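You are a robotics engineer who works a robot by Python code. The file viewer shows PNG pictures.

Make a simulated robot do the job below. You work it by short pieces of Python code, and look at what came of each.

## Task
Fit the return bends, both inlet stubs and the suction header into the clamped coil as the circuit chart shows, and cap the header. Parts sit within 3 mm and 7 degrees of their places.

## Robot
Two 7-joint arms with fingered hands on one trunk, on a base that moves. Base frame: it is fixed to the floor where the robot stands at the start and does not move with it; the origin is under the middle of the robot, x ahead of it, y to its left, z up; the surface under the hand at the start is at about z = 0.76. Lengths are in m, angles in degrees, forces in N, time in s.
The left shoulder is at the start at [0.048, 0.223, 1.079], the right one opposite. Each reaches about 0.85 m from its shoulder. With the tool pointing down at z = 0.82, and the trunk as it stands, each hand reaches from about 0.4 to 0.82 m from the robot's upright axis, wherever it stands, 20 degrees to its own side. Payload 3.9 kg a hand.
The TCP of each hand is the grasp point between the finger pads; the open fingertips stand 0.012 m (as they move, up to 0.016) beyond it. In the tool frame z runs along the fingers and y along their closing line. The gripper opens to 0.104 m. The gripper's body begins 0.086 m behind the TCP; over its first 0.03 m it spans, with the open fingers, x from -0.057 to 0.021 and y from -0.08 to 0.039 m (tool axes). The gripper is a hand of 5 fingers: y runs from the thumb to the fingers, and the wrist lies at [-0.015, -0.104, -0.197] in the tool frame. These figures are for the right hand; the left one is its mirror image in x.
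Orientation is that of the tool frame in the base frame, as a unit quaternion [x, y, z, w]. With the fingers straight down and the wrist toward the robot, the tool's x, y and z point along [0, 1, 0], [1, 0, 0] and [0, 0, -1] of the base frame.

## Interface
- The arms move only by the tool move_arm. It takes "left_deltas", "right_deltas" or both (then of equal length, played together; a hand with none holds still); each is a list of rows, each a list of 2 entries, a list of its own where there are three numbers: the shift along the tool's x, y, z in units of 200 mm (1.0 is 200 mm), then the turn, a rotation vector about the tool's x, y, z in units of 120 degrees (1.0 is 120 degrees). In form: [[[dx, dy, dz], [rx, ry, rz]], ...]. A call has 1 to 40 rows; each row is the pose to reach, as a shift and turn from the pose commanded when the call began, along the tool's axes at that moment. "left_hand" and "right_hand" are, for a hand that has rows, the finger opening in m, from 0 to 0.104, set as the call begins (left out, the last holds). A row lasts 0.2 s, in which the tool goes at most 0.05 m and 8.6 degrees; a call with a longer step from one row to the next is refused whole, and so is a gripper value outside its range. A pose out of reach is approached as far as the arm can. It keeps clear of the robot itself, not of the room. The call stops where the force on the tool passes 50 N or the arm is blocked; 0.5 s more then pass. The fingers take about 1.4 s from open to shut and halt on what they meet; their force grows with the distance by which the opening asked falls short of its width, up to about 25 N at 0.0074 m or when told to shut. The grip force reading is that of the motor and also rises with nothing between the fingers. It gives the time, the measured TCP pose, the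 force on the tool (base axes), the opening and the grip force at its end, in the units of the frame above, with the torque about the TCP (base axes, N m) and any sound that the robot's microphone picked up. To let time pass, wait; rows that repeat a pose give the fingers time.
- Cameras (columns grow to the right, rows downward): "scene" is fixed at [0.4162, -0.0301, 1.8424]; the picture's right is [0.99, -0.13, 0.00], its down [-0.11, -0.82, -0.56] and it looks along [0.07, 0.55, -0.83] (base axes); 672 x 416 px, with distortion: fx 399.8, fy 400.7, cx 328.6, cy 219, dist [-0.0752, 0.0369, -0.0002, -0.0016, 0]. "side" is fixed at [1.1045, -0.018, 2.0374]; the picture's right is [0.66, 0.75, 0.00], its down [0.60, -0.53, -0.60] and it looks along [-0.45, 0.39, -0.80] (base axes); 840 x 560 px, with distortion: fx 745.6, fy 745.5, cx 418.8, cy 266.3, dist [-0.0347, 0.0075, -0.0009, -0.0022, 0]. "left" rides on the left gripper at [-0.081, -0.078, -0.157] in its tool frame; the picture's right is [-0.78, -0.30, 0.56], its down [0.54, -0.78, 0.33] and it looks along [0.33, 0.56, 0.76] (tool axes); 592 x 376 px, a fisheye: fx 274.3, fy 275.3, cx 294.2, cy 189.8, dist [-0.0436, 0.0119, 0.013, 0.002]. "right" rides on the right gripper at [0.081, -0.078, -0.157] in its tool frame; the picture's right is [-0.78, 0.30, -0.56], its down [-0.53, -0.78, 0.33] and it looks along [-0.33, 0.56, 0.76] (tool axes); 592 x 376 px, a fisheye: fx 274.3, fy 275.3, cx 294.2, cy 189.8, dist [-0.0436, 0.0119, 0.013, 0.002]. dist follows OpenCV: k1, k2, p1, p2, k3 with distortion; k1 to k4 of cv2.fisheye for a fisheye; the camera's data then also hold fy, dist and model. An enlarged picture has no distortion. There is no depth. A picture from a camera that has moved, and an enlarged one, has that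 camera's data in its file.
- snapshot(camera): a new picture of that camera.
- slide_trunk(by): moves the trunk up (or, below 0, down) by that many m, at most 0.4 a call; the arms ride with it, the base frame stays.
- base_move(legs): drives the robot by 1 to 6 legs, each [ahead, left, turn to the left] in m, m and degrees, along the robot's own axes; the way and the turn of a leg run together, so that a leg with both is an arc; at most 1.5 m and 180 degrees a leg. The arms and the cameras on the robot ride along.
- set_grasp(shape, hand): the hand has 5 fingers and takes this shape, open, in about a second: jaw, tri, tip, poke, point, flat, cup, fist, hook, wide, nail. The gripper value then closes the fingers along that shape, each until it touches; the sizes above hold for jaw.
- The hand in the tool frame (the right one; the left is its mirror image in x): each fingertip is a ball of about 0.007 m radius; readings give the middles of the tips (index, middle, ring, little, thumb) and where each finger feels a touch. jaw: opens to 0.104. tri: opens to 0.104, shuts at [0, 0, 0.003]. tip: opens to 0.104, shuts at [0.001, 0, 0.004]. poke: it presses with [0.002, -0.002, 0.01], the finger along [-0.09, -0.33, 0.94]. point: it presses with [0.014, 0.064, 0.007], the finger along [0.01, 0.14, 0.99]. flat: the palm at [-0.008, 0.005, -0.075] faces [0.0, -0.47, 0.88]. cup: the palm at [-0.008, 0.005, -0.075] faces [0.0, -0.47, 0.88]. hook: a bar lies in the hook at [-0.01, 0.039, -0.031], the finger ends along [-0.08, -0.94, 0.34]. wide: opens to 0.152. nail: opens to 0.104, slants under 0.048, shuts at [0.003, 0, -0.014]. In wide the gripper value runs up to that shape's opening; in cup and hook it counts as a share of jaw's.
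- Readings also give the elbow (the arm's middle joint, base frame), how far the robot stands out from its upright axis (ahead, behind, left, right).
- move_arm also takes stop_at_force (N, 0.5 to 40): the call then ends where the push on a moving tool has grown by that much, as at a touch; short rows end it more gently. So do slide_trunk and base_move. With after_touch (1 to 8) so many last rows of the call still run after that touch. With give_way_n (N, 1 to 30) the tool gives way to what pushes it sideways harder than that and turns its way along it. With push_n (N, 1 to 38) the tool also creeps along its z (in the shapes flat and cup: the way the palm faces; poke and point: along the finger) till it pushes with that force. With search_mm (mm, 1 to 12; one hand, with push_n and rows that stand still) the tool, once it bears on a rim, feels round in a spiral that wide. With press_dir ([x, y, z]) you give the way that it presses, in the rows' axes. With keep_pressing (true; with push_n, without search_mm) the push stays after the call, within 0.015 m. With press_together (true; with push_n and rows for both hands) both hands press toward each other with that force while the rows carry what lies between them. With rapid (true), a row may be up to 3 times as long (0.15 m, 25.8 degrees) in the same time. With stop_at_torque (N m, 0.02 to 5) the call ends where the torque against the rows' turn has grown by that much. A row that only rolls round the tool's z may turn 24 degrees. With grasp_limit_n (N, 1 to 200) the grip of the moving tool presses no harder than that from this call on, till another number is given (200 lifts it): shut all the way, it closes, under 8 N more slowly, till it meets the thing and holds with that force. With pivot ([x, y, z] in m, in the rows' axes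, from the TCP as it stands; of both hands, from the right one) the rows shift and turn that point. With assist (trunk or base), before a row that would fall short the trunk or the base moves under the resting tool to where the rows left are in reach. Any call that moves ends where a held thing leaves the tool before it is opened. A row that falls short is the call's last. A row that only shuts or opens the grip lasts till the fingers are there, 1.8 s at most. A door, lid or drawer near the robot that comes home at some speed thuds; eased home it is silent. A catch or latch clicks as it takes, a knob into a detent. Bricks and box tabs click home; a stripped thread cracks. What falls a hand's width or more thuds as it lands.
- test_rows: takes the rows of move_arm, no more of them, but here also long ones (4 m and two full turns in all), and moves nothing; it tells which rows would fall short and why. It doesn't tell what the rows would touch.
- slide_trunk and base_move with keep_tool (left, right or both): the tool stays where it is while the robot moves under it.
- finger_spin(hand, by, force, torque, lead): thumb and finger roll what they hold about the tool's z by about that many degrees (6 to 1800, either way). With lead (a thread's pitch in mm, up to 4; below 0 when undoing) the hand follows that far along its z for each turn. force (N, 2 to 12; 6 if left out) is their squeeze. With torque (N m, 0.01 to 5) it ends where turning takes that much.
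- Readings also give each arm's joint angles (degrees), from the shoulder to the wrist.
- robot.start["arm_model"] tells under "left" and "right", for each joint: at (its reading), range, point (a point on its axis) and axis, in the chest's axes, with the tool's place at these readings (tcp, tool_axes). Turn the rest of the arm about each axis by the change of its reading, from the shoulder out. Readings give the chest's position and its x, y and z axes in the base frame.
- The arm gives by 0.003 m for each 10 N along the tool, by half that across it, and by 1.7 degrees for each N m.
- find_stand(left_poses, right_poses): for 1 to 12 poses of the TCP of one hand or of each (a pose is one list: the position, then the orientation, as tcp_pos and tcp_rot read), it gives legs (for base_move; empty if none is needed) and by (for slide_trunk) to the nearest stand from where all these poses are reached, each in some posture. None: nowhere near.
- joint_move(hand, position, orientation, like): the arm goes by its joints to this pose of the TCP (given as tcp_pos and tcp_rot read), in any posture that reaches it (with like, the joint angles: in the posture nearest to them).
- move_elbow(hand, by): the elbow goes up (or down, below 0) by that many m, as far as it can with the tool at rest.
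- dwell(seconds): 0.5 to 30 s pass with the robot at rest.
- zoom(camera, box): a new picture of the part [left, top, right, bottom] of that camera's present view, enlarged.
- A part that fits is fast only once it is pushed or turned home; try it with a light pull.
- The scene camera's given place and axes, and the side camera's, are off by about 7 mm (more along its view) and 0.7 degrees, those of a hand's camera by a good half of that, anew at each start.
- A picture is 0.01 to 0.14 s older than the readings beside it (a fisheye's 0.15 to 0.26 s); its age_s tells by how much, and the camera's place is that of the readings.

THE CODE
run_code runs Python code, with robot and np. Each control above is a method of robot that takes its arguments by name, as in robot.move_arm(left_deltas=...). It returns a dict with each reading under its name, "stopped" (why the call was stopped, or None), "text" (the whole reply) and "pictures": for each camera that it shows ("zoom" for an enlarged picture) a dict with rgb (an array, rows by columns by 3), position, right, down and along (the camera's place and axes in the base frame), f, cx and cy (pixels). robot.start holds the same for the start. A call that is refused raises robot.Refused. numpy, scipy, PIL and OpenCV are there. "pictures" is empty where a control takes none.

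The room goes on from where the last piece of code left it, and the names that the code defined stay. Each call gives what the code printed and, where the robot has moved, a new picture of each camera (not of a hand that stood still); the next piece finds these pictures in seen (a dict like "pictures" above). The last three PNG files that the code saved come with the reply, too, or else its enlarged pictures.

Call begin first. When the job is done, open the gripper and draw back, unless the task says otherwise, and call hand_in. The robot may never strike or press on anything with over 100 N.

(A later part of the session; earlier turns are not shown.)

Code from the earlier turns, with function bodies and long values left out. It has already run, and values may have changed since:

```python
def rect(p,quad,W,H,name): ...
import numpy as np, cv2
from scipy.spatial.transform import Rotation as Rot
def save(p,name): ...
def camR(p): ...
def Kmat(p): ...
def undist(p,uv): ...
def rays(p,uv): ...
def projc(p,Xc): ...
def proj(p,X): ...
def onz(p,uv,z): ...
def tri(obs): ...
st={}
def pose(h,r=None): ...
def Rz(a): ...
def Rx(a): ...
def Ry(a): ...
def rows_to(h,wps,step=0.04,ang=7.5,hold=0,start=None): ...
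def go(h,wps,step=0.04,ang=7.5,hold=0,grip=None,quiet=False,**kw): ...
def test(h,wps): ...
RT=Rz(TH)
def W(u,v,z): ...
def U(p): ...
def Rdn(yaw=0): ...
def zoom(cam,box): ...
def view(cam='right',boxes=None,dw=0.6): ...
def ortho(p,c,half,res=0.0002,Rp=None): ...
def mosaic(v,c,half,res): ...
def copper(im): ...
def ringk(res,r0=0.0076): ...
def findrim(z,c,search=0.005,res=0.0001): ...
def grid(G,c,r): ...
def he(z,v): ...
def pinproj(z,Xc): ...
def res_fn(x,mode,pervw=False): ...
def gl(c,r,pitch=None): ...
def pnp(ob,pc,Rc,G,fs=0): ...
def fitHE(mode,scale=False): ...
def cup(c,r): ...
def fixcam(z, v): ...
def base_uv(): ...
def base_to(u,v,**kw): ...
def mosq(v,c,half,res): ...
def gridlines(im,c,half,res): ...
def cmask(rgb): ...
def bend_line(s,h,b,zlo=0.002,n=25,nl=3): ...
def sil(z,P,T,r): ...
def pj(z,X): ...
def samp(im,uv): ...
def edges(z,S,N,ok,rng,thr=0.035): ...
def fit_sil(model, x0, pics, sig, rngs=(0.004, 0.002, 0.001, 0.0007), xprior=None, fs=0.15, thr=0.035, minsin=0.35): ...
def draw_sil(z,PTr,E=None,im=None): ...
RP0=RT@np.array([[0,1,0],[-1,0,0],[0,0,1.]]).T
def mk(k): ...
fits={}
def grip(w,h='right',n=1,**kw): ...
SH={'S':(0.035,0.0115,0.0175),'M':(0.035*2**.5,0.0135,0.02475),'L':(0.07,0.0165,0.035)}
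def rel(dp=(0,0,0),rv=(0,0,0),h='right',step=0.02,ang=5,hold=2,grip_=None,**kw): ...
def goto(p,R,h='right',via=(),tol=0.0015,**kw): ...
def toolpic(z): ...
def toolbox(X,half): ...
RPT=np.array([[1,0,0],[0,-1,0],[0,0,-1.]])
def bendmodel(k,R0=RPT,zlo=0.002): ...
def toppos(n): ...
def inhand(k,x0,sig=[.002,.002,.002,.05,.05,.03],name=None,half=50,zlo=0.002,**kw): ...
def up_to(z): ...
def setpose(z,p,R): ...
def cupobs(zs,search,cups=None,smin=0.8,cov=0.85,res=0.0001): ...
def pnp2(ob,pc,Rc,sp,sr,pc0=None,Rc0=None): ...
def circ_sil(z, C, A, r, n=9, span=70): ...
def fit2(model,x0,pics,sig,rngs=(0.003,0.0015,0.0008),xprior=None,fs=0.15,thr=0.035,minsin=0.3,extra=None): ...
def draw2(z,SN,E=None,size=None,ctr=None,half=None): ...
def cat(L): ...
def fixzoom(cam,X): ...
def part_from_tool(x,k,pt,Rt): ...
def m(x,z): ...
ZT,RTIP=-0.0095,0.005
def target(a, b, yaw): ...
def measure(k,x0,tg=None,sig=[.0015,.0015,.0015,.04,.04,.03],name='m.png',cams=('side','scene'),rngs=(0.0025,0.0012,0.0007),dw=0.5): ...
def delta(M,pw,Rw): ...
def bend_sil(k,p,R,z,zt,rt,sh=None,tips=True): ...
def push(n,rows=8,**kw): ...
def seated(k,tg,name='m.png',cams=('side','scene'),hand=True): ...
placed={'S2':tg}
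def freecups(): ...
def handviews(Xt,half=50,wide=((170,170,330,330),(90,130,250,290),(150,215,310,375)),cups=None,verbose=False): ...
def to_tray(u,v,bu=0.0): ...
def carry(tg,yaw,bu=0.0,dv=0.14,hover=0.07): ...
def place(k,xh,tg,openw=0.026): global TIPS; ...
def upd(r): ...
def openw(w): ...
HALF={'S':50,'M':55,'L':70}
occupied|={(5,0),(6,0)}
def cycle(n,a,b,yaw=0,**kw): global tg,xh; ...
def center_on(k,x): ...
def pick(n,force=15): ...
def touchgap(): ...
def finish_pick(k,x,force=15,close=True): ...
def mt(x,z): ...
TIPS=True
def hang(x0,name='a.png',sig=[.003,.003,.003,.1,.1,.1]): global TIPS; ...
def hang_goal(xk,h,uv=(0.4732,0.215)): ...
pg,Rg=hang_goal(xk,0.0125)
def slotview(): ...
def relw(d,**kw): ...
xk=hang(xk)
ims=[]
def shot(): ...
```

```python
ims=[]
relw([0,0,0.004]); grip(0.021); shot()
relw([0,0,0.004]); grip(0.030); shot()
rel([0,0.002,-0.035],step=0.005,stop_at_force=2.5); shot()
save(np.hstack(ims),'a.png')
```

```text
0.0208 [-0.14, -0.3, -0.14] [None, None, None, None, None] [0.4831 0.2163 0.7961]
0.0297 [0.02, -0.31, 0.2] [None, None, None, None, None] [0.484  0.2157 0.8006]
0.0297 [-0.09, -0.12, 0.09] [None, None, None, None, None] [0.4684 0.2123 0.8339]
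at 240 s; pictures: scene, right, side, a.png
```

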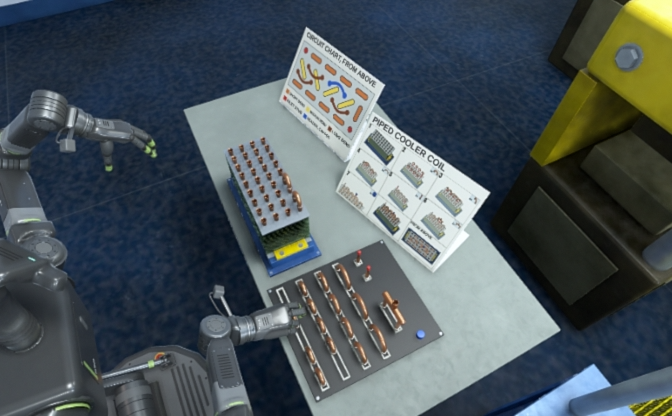

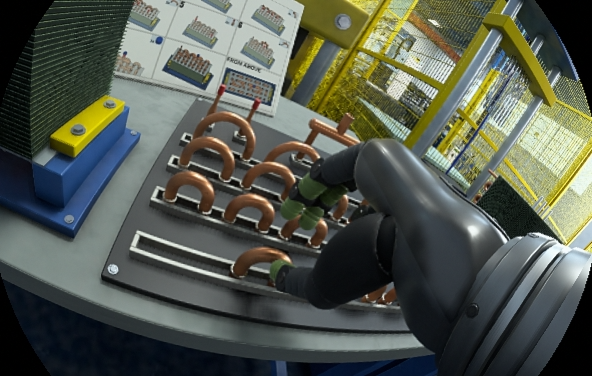

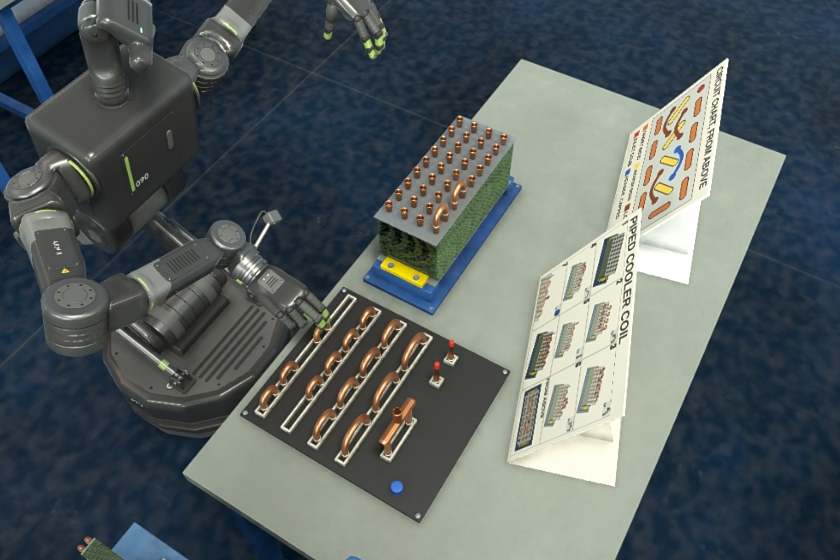

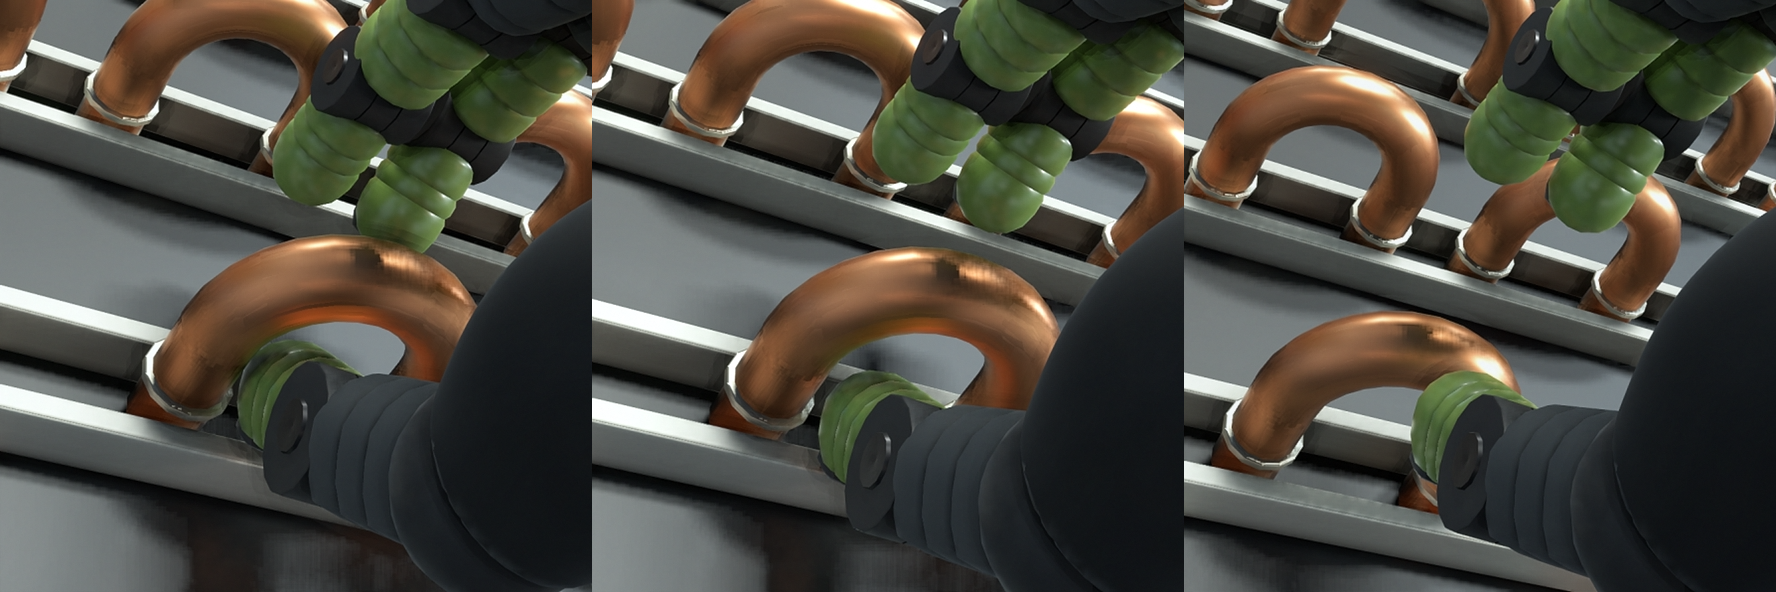

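```python
goto(W(0.474,0.215,0.92),Rdn(0),via=[(W(0.468,0.213,0.87),None)],tol=0.005)
r=upd(robot.slide_trunk(by=0.17,keep_tool='right')); print(r['stopped'],U(pose('left')[0]),st['trunk travel left (down, up)'])
r=upd(robot.base_move(legs=[[0.10,0.055,0]],keep_tool='right')); print(base_uv(),st['right_joint angles'])
GZ={'S':0.0021,'M':0.0024,'L':0.0027}
def see_tray(n,name=None,sigxy=0.003):
    k=n[0]; P=toppos(n); upd(robot.dwell(seconds=0.5))
    p,R=pose('right'); z0=zoom('right',toolbox(R.T@(P-p)+[0,0,0.015],HALF[k])); zq=fixcam(z0,dict(p=p,R=R)); p,R=zq['tp'],zq['tR']
    x0=np.r_[R.T@(P-p),Rot.from_matrix(R.T@RP0@RPT.T).as_rotvec()]
    z=toolpic(z0); m=bendmodel(k); x,info=fit_sil(m,x0,[z],[sigxy,sigxy,.0003,.03,.004,.015])
    print('tray: prior',np.round(x0[:3]*1000,1),'fit',np.round(x[:3]*1000,1),np.round(np.degrees(x[3:]),1),info['inl'],round(info['med'],2))
    if name: save(draw_sil(z,m(x),info['E'][0]),name)
    assert info['inl']>20 and np.linalg.norm(x[:3]-x0[:3])<0.005
    return x
def pick(n,force=7):
    k=n[0]; P=toppos(n); pu=U(P)
    to_tray(pu[0],pu[1])
    openw(0.03)
    goto(P+[0,0,0.03],Rdn(0),via=[(P+[0,0,0.12],Rdn(0))],tol=0.003)
    assert st['right_gripper_width']>0.026
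    x=see_tray(n)
    r=rel(x[:3]-[0,0,GZ[k]],stop_at_force=4); assert not r['stopped']
    for i in range(5):
        x=see_tray(n); d=x[:3]-[0,-0.0003,GZ[k]]
        if abs(d[0])<0.0012 and abs(d[1])<0.0009 and abs(d[2])<0.0007: break
        rel(d)
    else: raise RuntimeError('not centred')
    return finish_pick(k,x,force)
def tz(): return np.round([t[2]*1000 for t in st['right_touch'] if t is not None],1)
def finish_pick(k,x,force=7,close=True):
    if close: grip(0.0,grasp_limit_n=force); upd(robot.dwell(seconds=0.8))
    gap,yc=touchgap(); print('grip gap %.4f centre %.4f'%(gap,yc),'touch z',tz(),st['right_grip_force'],st['right_mean force'])
    assert 0.009<gap<0.0145 and 0.001<st['right_touch'][4][2]<0.0048
    rel([0,0,-0.004],step=0.002); upd(robot.dwell(seconds=1.0)); gap,yc=touchgap(); print('  4mm up',round(gap,4),round(yc,4),tz())
    assert 0.009<gap<0.0145 and 0.0003<st['right_touch'][4][2]<0.0055
    rel([0,0,-0.012],step=0.004); rel([0,0,-0.045]); upd(robot.dwell(seconds=0.5))
    gap,yc=touchgap(); print('  lifted',round(gap,4),round(yc,4),tz()); x=np.array(x); x[3]+=(yc-x[1])/0.04; x[1]=yc
    x,info,z,im=inhand(k,x,sig=[.001,.001,.001,.06,.04,.03],half=HALF[k],name='pick.png')
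    assert info['inl']>15
    return x
fits['S1'][0]=0.4737; fits['S1'][1]=0.2158
xh=pick('S1')
```

```text
None [0.237  0.7085 1.23  ] [-0.319, 0.072]
(array([0.0004, 0.3524]), 18.1) [101.1, 39.7, -119.3, 115.8, -134.3, 62.3, -86.4]
tray: prior [-0.5 -0.7 28.3] fit [ 0.9 -0.1 28.3] [0.2 0.2 0.2] 40 0.06
tray: prior [-2.9 -0.9  2.9] fit [-2.3 -0.6  3. ] [-0.1  0.2  0.4] 46 0.05
tray: prior [ 0.8 -1.4  2. ] fit [ 1.6 -1.1  2.1] [0.2 0.2 0.3] 44 0.05
tray: prior [-1.3 -0.5  2. ] fit [-0.3 -0.2  2.1] [0.2 0.2 0.3] 45 0.04
grip gap 0.0127 centre -0.0029 touch z [6. 5. 4.] 7.0 [0.96, -0.03, 1.71]
  4mm up 0.0123 -0.0029 [4.8 5.4 4.4]
  lifted 0.0126 -0.0031 [4.9 5.7 4. ]
in hand [-0.65 -4.34  2.37] [-1.08  1.14 -3.63] n 32 inl 25 med 0.112 sd [0.66 0.4  0.79] [1.17 1.54 1.02]
at 262 s; pictures: scene, right, left, side, pick.png
```

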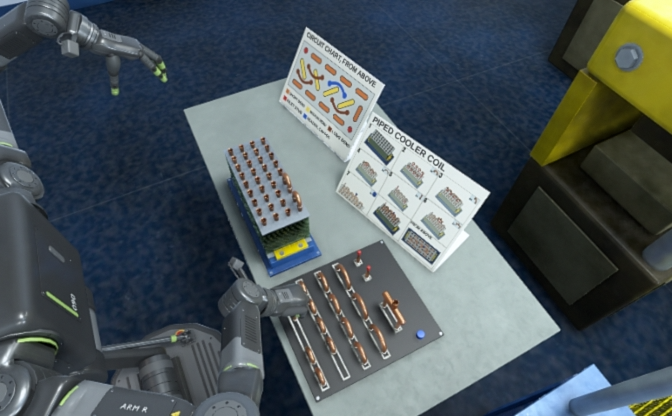

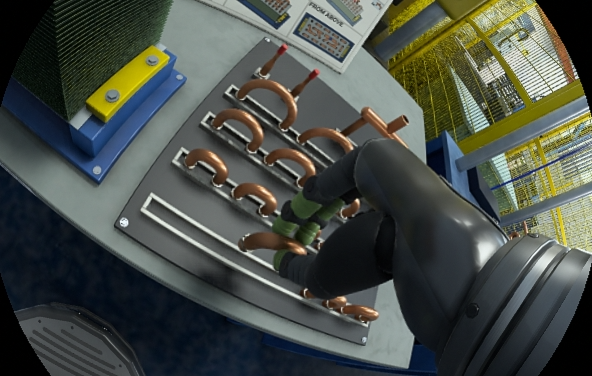

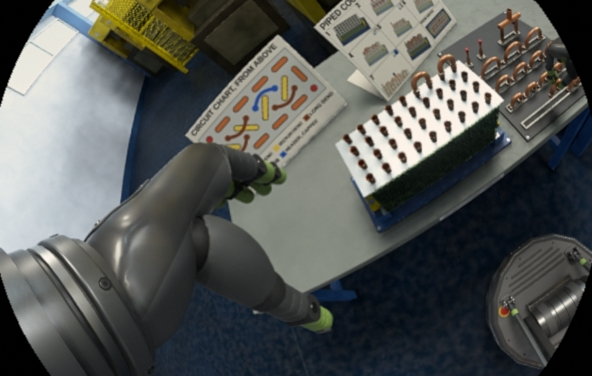

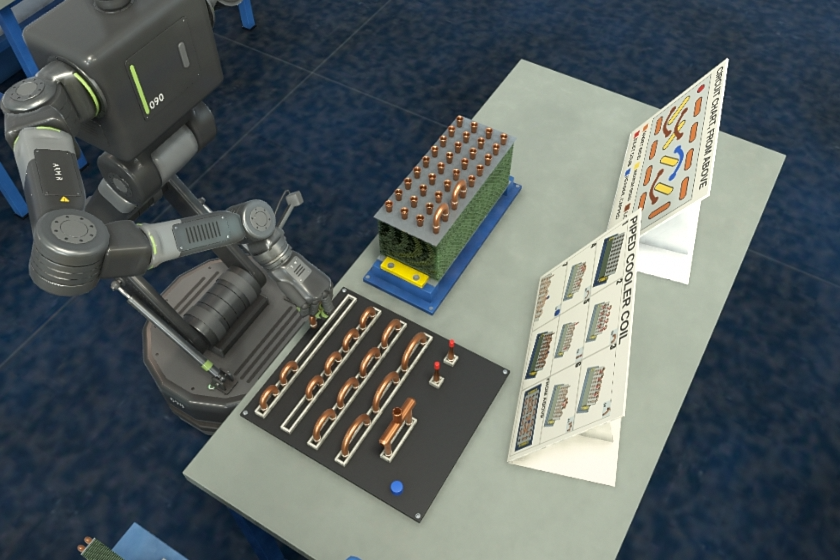

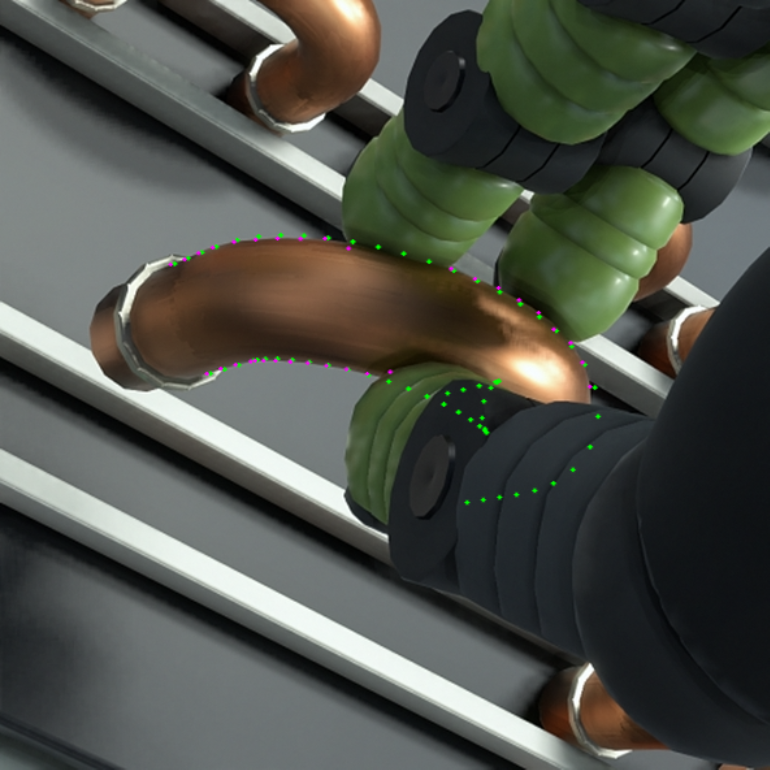

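```python
tg=target((3,0),(4,0),0); carry(tg,0); print(touchgap(),tz())
place('S',xh,tg); occupied|={(3,0),(4,0)}; placed['S1']=tg
```

```text
base (array([-0.0008,  0.753 ]), 17.7) None
(0.0125, -0.00285) [4.5 5.4 3.2]
in tool [ 0.  -3.8  3.1] [-0.   1.9 -7. ] n [43, 36, 47] inl [36, 28, 29] med 0.12 | tips [ 0.7  5.6 30.2] [ 1.   1.4 29.1] rot [ 0.1 -1.9  7. ]
in tool [ 0.2 -3.7  3.3] [-0.2  2.  -7.3] n [39, 25, 26] inl [35, 22, 18] med 0.10 | tips [ 0.  -0.6  5.2] [ 0.  -0.8  5.1] rot [-0.1 -0.2  0.4]
STOP stopped in row 9 (right hand): the force on the tool changed by as much as was asked; the commanded pose now lies on the row's line, as far along as the tool got
in tool [ 0.3 -3.6  3.1] [-1.1  1.9 -7.2] n [36, 31, 26] inl [33, 28, 18] med 0.10 | tips [ 0.6  0.4 -9. ] [ 0.6  0.2 -9. ] rot [-1.  -0.   0.3]
F [0.55, -0.07, 1.08]
seated: off [-0.5 -0.5  0.2] rot [-1.1  2.3 -0.1] [46, 48, 38] [43, 42, 30] 0.1
at 278 s; pictures: scene, right, left, side, hover.png, in.png, seat.png
```

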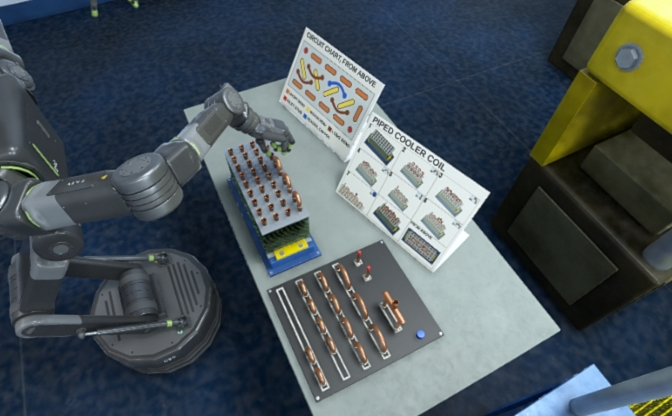

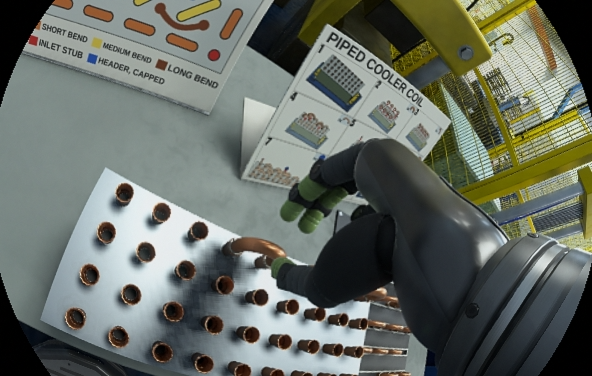

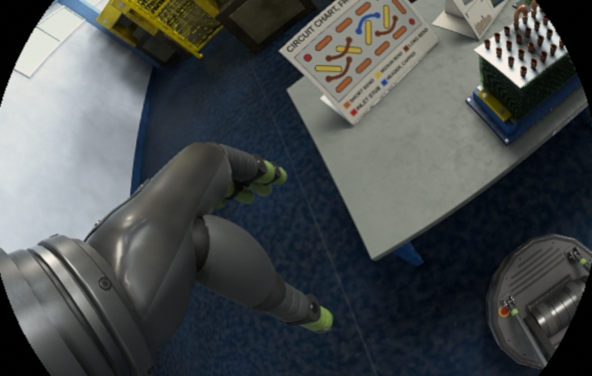

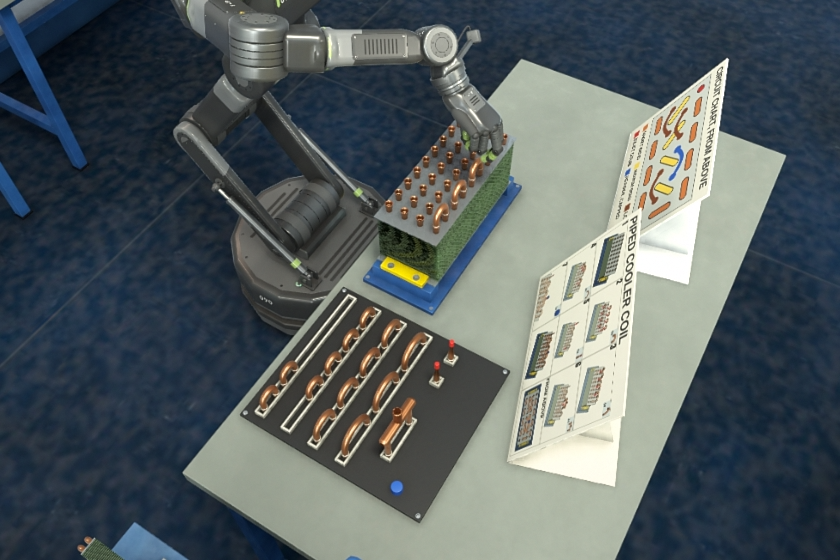

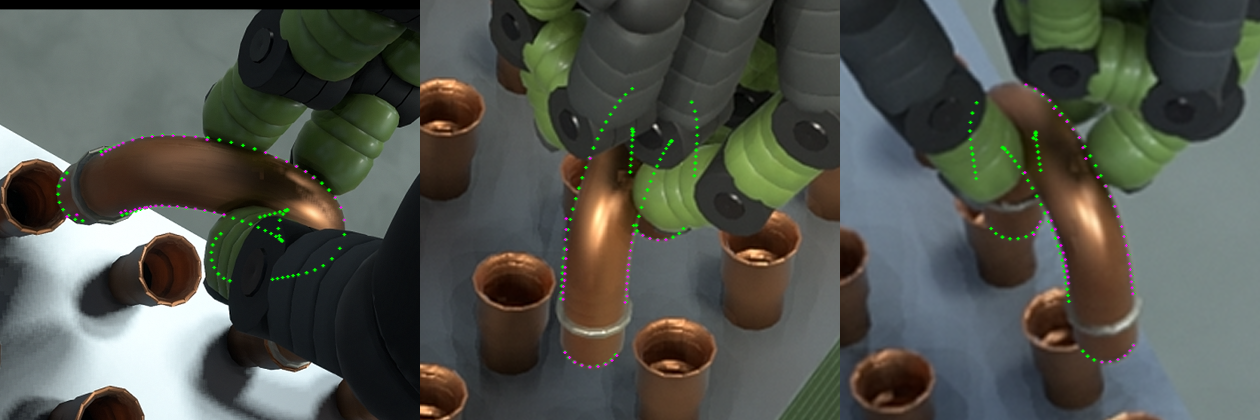

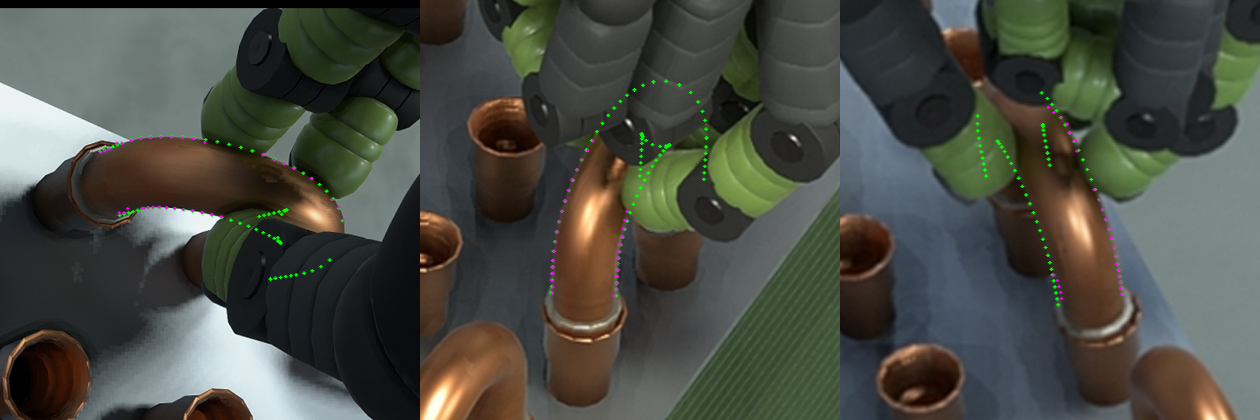

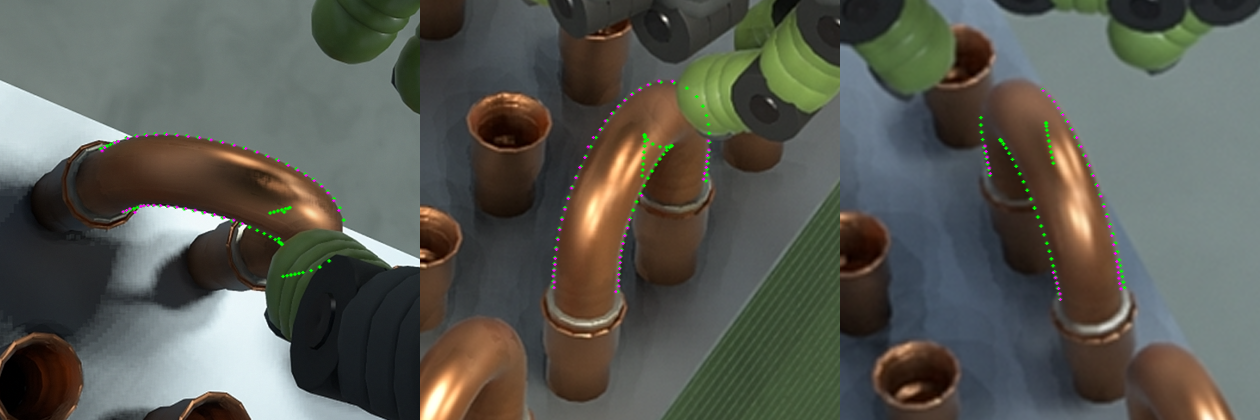

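```python
_fp=finish_pick
def finish_pick(k,x,force=7,close=True):
    if close: grip(0.016,grasp_limit_n=force); upd(robot.dwell(seconds=0.5))
    return _fp(k,x,force,close)
cycle('S3',(1,0),(2,0))
```

```text
base (array([-0.0013,  0.2507]), 17.8) None
tray: prior [ 1.5  1.  30.9] fit [ 2.2  1.8 31. ] [-0.   0.   0.2] 40 0.07
tray: prior [-0.9  1.1  1.4] fit [-0.9  1.8  1.4] [-0.4  0.1  0.2] 46 0.06
tray: prior [ 0.6 -1.6  2. ] fit [-0.3 -0.9  2. ] [-0.2  0.1  0.2] 45 0.06
grip gap 0.0115 centre 0.0000 touch z [4.2 4.1 3.4] 7.1 [0.04, -0.14, 0.24]
  4mm up 0.0121 -0.0003 [4.7 4.1 3.2]
  lifted 0.0119 -0.0002 [4.8 4.  3.2]
in hand [-0.38 -0.44  2.59] [0.17 0.03 0.81] n 32 inl 31 med 0.061 sd [0.6  0.39 0.73] [1.03 1.35 0.9 ]
base (array([0.0041, 0.7994]), 18.0) None
in tool [-0.3 -0.8  1.3] [ 4.4 -0.3 -1.1] n [48, 38, 42] inl [41, 35, 26] med 0.10 | tips [-2.8  5.7 30.9] [-2.8  5.  31.1] rot [4.4 0.3 1.2]
in tool [-0.2 -0.6  1.3] [ 3.7 -0.3 -1.3] n [35, 21, 21] inl [29, 8, 8] med 0.24 | tips [ 0.8 -2.   5.7] [ 0.8 -2.2  5.6] rot [-0.4 -0.2  0.3]
in tool [-0.1 -0.6  1.3] [ 3.7 -0.2 -1.6] n [36, 24, 23] inl [26, 13, 6] med 0.25 | tips [ 0.1 -0.6  2.1] [ 0.1 -0.9  2.3] rot [-0.2  0.3  0.6]
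in tool [-0.2 -0.4  1.4] [ 3.4 -0.3 -1.7] n [36, 34, 22] inl [25, 14, 8] med 0.26 | tips [-0.9 -0.8  2.4] [-0.9 -0.7  2.5] rot [-0.5  0.1 -0.1]
in tool [-0.2 -0.5  1.4] [ 3.3 -0.2 -1.9] n [35, 32, 22] inl [26, 15, 10] med 0.26 | tips [-0.   0.4  3.6] [-0.   0.4  3.6] rot [-0.2 -0.   0.1]
STOP stopped in row 10 (right hand): the force on the tool changed by as much as was asked; the commanded pose now lies on the row's line, as far along as the tool got
in tool [ 0.  -0.9 -0.6] [ 4.8 -1.5 -3.2] n [36, 29, 24] inl [29, 24, 16] med 0.10 | tips [ 0.6  1.1 -8.9] [ 0.7  0.3 -8.1] rot [1.3 1.3 1.3]
F [0.77, -0.57, 0.4]
seated: off [-0.6 -0.2  0. ] rot [-0.7  1.6  0.1] [51, 49, 34] [49, 45, 22] 0.11
at 320 s; pictures: scene, right, left, side, hover.png, in.png, seat.png
```

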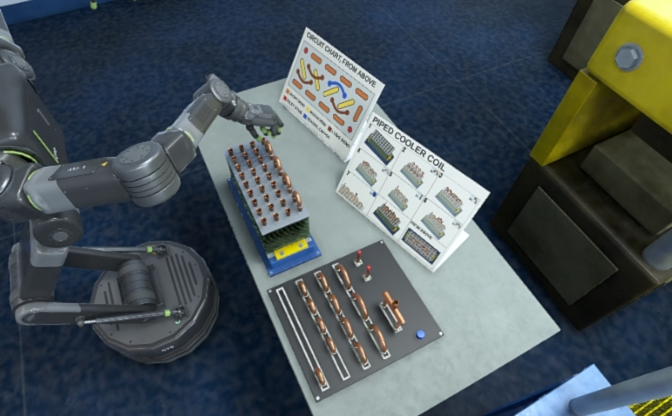

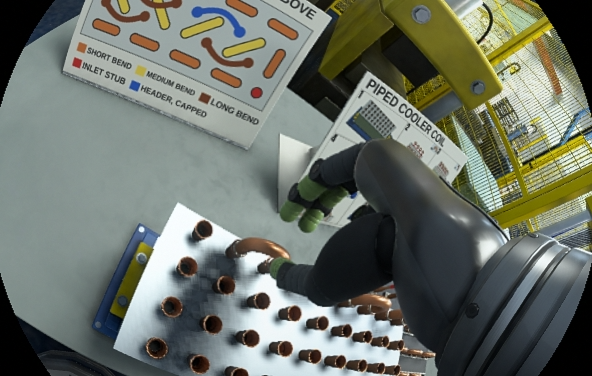

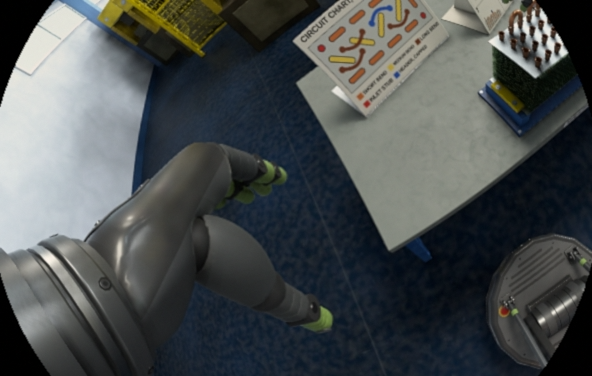

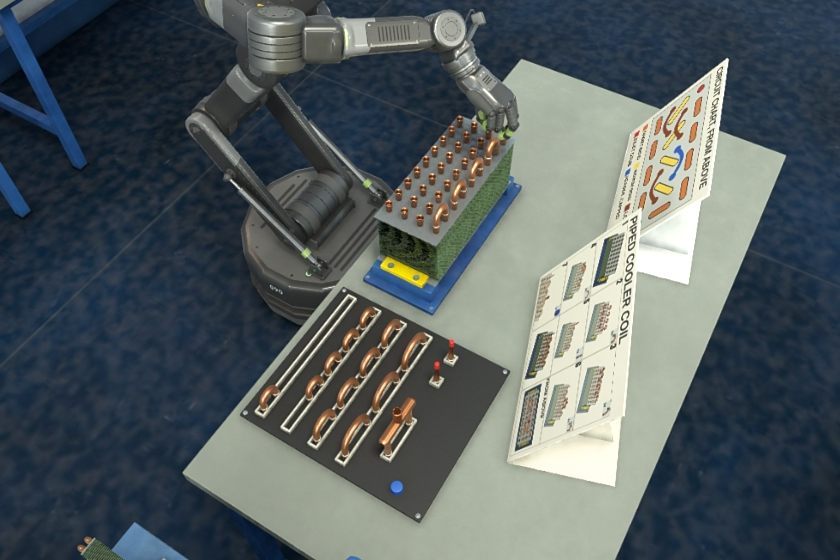

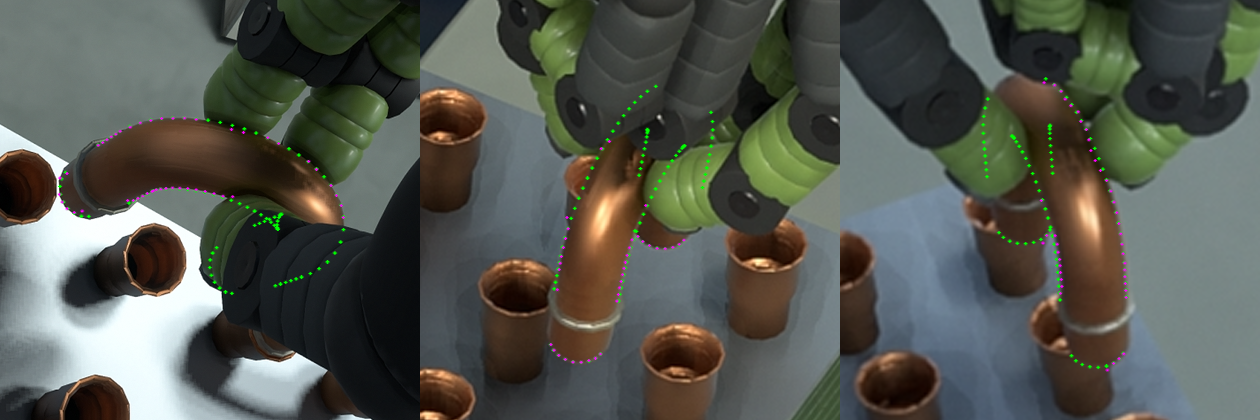

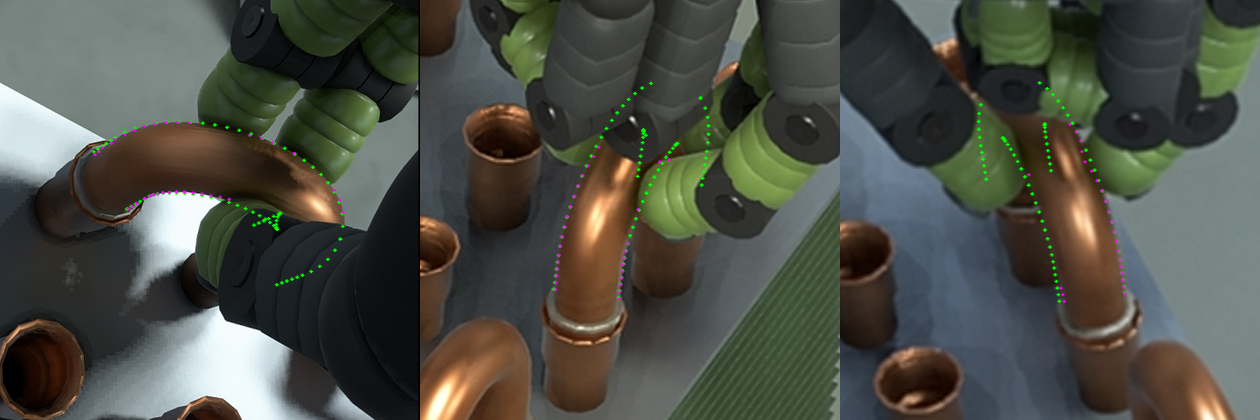

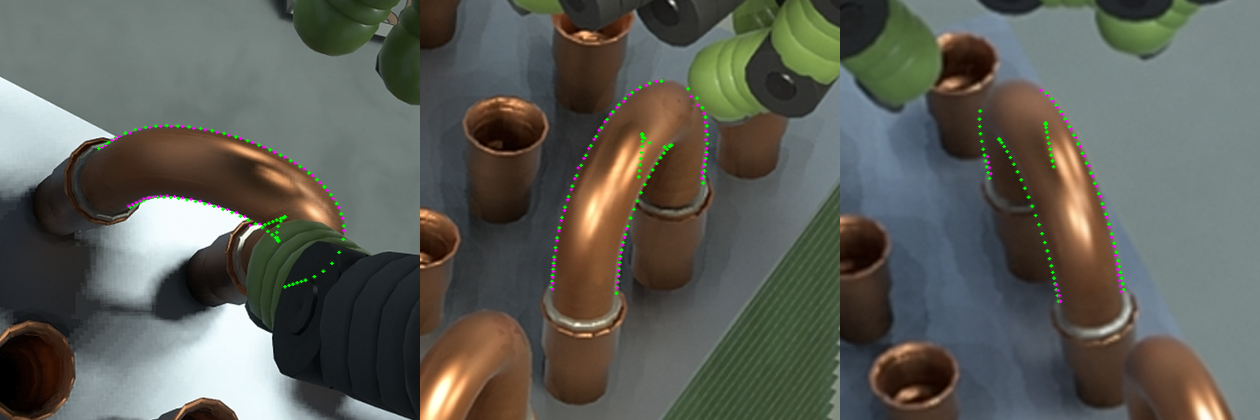

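```python
GZ={'S':0.0025,'M':0.0028,'L':0.003}
def place(k,xh,tg,openw_=0.026,cams=('side','scene'),need=50):
    global TIPS
    TIPS=True
    M=measure(k,xh,tg,name='hover.png',cams=cams,sig=[.0015,.0015,.0015,.06,.04,.05])
    assert sum(M['info']['inl'])>need and M['info']['med']<0.2
    xf=M['x'].copy(); TIPS=False
    dp,rv=delta(M,tg[0]+[0,0,-ZT+0.005],tg[1]); r=rel(dp,rv,step=0.01,stop_at_force=3); assert not r['stopped']
    for i in range(5):
        M=measure(k,xf,tg,sig=[.0004,.0004,.0004,.02,.01,.012],name=None,cams=cams)
        dp,rv=delta(M,tg[0]+[0,0,-ZT+0.003],tg[1])
        e=tg[1].T@(M['pp']+M['Rp'][:,2]*ZT-tg[0]); ey=abs(np.radians(rv[2]))*SH[k][0]/2
        if np.hypot(e[0],abs(e[1])+ey)<0.001 and np.abs(rv).max()<1.3: break
        rel(dp,rv)
    else: raise RuntimeError('no alignment')
    r=rel([0,0,e[2]+0.0095+0.004],step=0.002,stop_at_force=2.5,hold=0)
    M=measure(k,M['x'],tg,name='in.png',cams=cams); print('F',st['right_mean force'],tz())
    dz=(M['pp']-tg[0])[2]
    if dz>0.0018:
        rel([0,0,dz+0.001],step=0.001,stop_at_force=2.5,hold=0); M=measure(k,M['x'],tg,name='in.png',cams=cams); dz=(M['pp']-tg[0])[2]
    assert dz<0.002,'not home'
    return release(k,tg,openw_)
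def release(k,tg,w=0.026):
    openw(w); rel([0,0,-0.03],step=0.01); upd(robot.dwell(seconds=0.5))
    return seated(k,tg,'seat.png')
cycle('S4',(6,3),(7,3))
```

```text
base (array([-0.004 ,  0.1845]), 16.9) None
tray: prior [ 0.1  0.5 28.4] fit [-0.3  0.5 28.4] [0.7 0.  0.1] 41 0.09
tray: prior [ 0.1 -0.6  3. ] fit [ 0.1 -0.2  3.1] [0.2 0.  0. ] 46 0.04
grip gap 0.0123 centre -0.0009 touch z [5.1 4.6 3.9] 6.7 [0.1, 0.31, 0.6]
  4mm up 0.0125 -0.0011 [5.3 5.1 4.6]
  lifted 0.0111 -0.0013 [5.  4.9 4.1]
in hand [ 0.56 -1.22  3.64] [ 0.62 -0.53  0.98] n 30 inl 30 med 0.051 sd [0.61 0.39 0.74] [1.03 1.33 0.89]
base (array([-0.0039,  0.6336]), 17.8) None
in tool [ 0.9 -1.6  3.3] [ 1.   1.4 -2.8] n [33, 44, 30] inl [28, 39, 12] med 0.11 | tips [ 0.1  2.4 27.3] [ 0.2  0.7 26.3] rot [ 0.9 -1.6  2.8]
in tool [ 1.2 -1.3  3.5] [ 0.4  1.6 -3.2] n [25, 33, 21] inl [14, 27, 14] med 0.13 | tips [-0.8 -2.3  1.2] [-0.8 -2.7  1.2] rot [-0.6  0.   0.6]
in tool [ 1.1 -1.3  3.2] [ 2.5  1.5 -3.6] n [31, 36, 19] inl [19, 31, 11] med 0.17 | tips [1.5 2.5 3.6] [1.5 2.2 3.6] rot [ 2.1 -0.   0.4]
in tool [ 1.3 -1.2  3.3] [ 2.   1.5 -2.3] n [25, 32, 20] inl [17, 31, 12] med 0.12 | tips [ 0.3 -1.   3.3] [0.3 0.  3.4] rot [-0.5  0.2 -1.6]
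in tool [ 1.1 -1.1  3.2] [ 2.1  1.5 -2.2] n [23, 32, 21] inl [15, 26, 14] med 0.13 | tips [-0.9 -0.4  2.8] [-0.9 -0.3  2.8] rot [ 0.   0.  -0.2]
STOP stopped in row 9 (right hand): the force on the tool changed by as much as was asked; the commanded pose now lies on the row's line, as far along as the tool got
in tool [ 1.5 -1.8  2.9] [ 1.   1.8 -2.6] n [31, 33, 25] inl [26, 26, 14] med 0.14 | tips [-0.6  0.  -8.6] [-0.6 -0.2 -8.8] rot [-1.2 -0.4  0.3]
F [0.0, 1.12, 1.3] [5.3 5.9 3. ]
seated: off [-0.6 -0.1  0.2] rot [-0.6  1.5 -0. ] [45, 48, 44] [36, 48, 30] 0.11
at 361 s; pictures: scene, right, left, side, hover.png, in.png, seat.png
```

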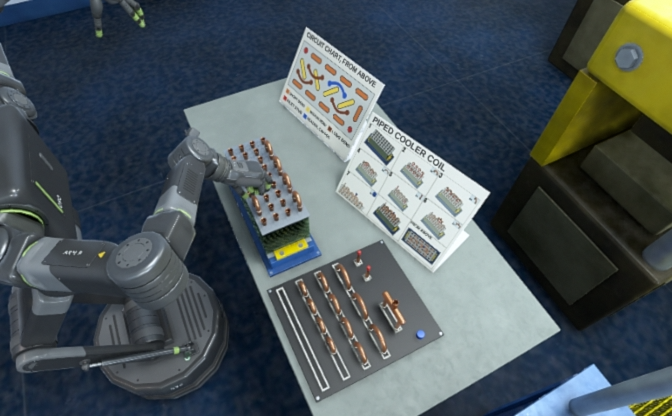

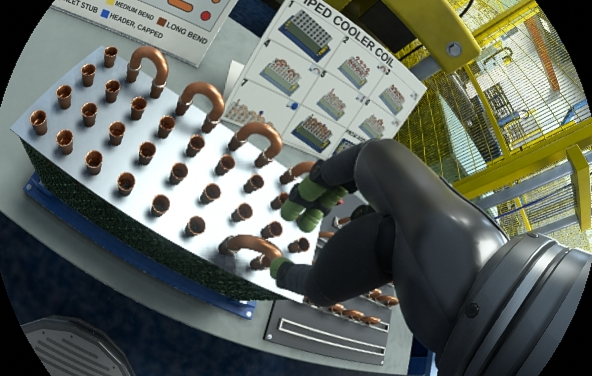

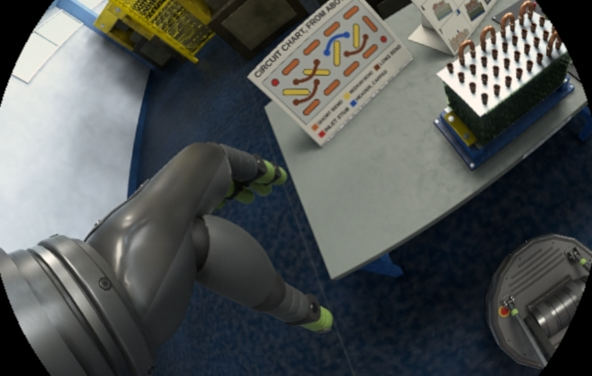

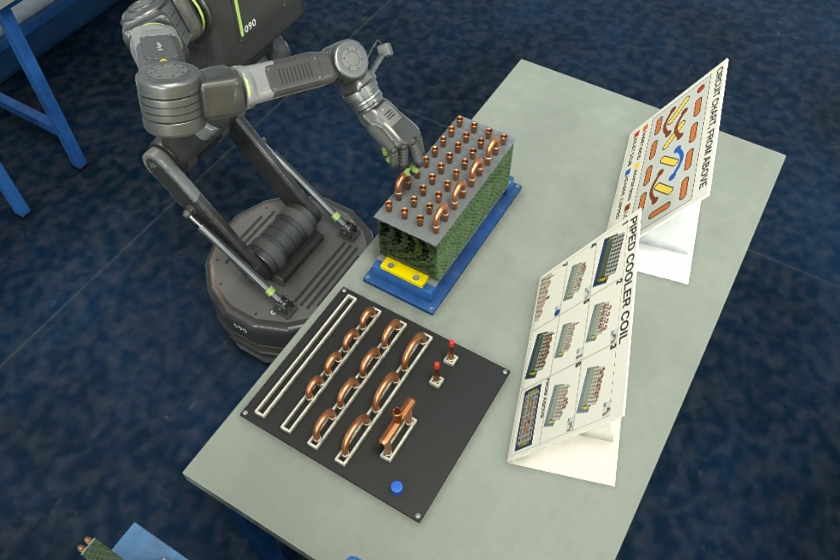

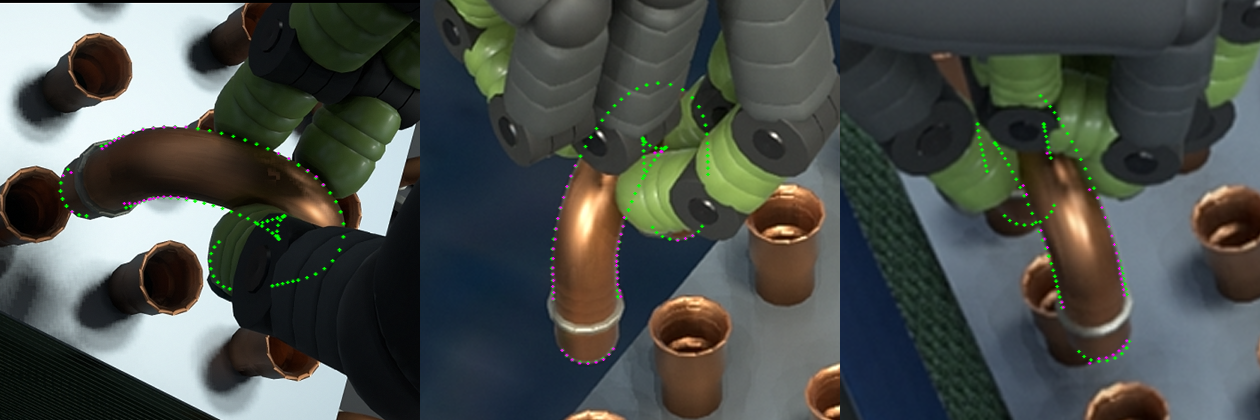

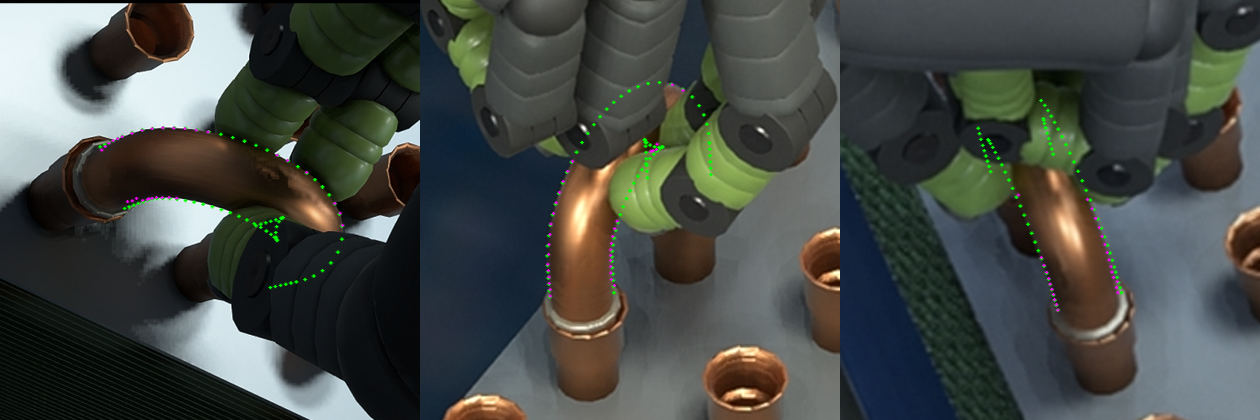

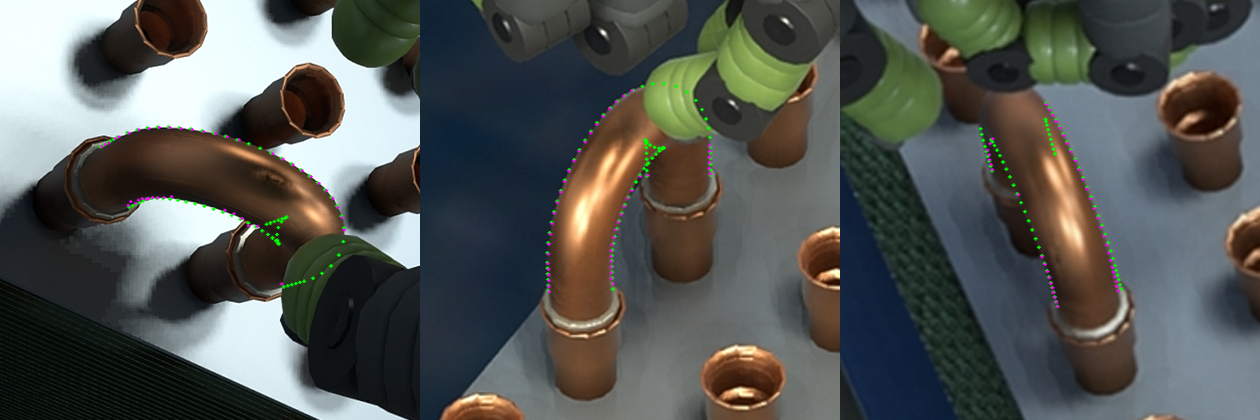

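```python
def place(k,xh,tg,openw_=0.026,cams=('side','scene'),need=50):
    global TIPS
    TIPS=True
    M=measure(k,xh,tg,name='hover.png',cams=cams,sig=[.0015,.0015,.0015,.06,.04,.05])
    assert sum(M['info']['inl'])>need and M['info']['med']<0.2
    xf=M['x'].copy(); TIPS=False
    dp,rv=delta(M,tg[0]+[0,0,-ZT+0.008],tg[1]); r=rel(dp,rv,step=0.006,ang=2,stop_at_force=3); assert not r['stopped']
    return insert(k,xf,tg,openw_,cams)
def insert(k,xf,tg,openw_=0.026,cams=('side','scene')):
    for i in range(6):
        M=measure(k,xf,tg,sig=[.0004,.0004,.0004,.02,.01,.012],name=None,cams=cams)
        dp,rv=delta(M,tg[0]+[0,0,-ZT+0.003],tg[1])
        e=tg[1].T@(M['pp']+M['Rp'][:,2]*ZT-tg[0]); ey=abs(np.radians(rv[2]))*SH[k][0]/2
        if np.hypot(e[0],abs(e[1])+ey)<0.001 and np.abs(rv).max()<1.3 and e[2]<0.006: break
        rel(dp*0.8,rv*0.8,step=0.002,ang=1)
    else: raise RuntimeError('no alignment')
    r=rel([0,0,e[2]+0.0095+0.004],step=0.002,stop_at_force=2.5,hold=0)
    M=measure(k,M['x'],tg,name='in.png',cams=cams); print('F',st['right_mean force'],tz())
    dz=(M['pp']-tg[0])[2]
    if dz>0.0018:
        rel([0,0,dz+0.001],step=0.001,stop_at_force=2.5,hold=0); M=measure(k,M['x'],tg,name='in.png',cams=cams); dz=(M['pp']-tg[0])[2]
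    assert dz<0.002,'not home'
    return release(k,tg,openw_)
cycle('S8',(4,3),(5,3))
```

```text
base (array([-0.0011,  0.2524]), 18.4) None
tray: prior [ 0.3 -0.  31.8] fit [ 1.2 -1.5 31.9] [0.1 0.  0.5] 37 0.06
tray: prior [-2.1  0.8  2.6] fit [-2.2  1.3  2.6] [0.  0.1 0.2] 47 0.06
tray: prior [-0.4 -0.4  3.1] fit [-0.1 -0.9  3.1] [-0.1  0.1  0.3] 45 0.05
grip gap 0.0112 centre -0.0009 touch z [4.4 5.2 3.3] 6.6 [0.48, 0.22, 0.09]
  4mm up 0.0128 -0.0014 [4.8 4.3 2.5]
  lifted 0.013 -0.001 [4.7 4.7 2.9]
in hand [ 0.08 -0.84  3.32] [ 2.08  0.14 -0.55] n 31 inl 29 med 0.061 sd [0.62 0.4  0.75] [1.22 1.39 0.98]
base (array([-0.004 ,  0.6926]), 19.0) None
in tool [ 0.9 -1.3  3.3] [-0.7 -0.4 -0.8] n [31, 54, 27] inl [27, 50, 17] med 0.11 | tips [ 0.6 -0.4 26.8] [ 0.6 -1.  27. ] rot [-0.7  0.2  0.9]
in tool [ 0.9 -0.9  3.2] [-0.8 -0.5  0. ] n [23, 35, 21] inl [16, 33, 13] med 0.11 | tips [ 0.1 -2.2  6. ] [ 0.1 -1.8  6.2] rot [-0.3  0.2 -0.7]
in tool [ 0.8 -0.9  3.1] [-0.  -0.5 -0.1] n [23, 32, 20] inl [15, 29, 15] med 0.14 | tips [-0.7 -0.   3.4] [-0.7  0.   3.4] rot [ 0.8  0.  -0.1]
STOP stopped in row 9 (right hand): the force on the tool changed by as much as was asked; the commanded pose now lies on the row's line, as far along as the tool got
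in tool [ 0.9 -1.3  3. ] [ 0.  -1.2 -0.6] n [34, 29, 25] inl [25, 22, 14] med 0.13 | tips [-0.1  0.5 -9.8] [-0.1  0.3 -9.4] rot [0.9 0.7 0.4]
F [-0.47, 0.07, 0.99] [5.  5.2 3.2]
seated: off [-0.3 -0.2  0. ] rot [-0.8  1.   0.3] [50, 50, 44] [43, 47, 32] 0.1
at 401 s; pictures: scene, right, left, side, hover.png, in.png, seat.png
```

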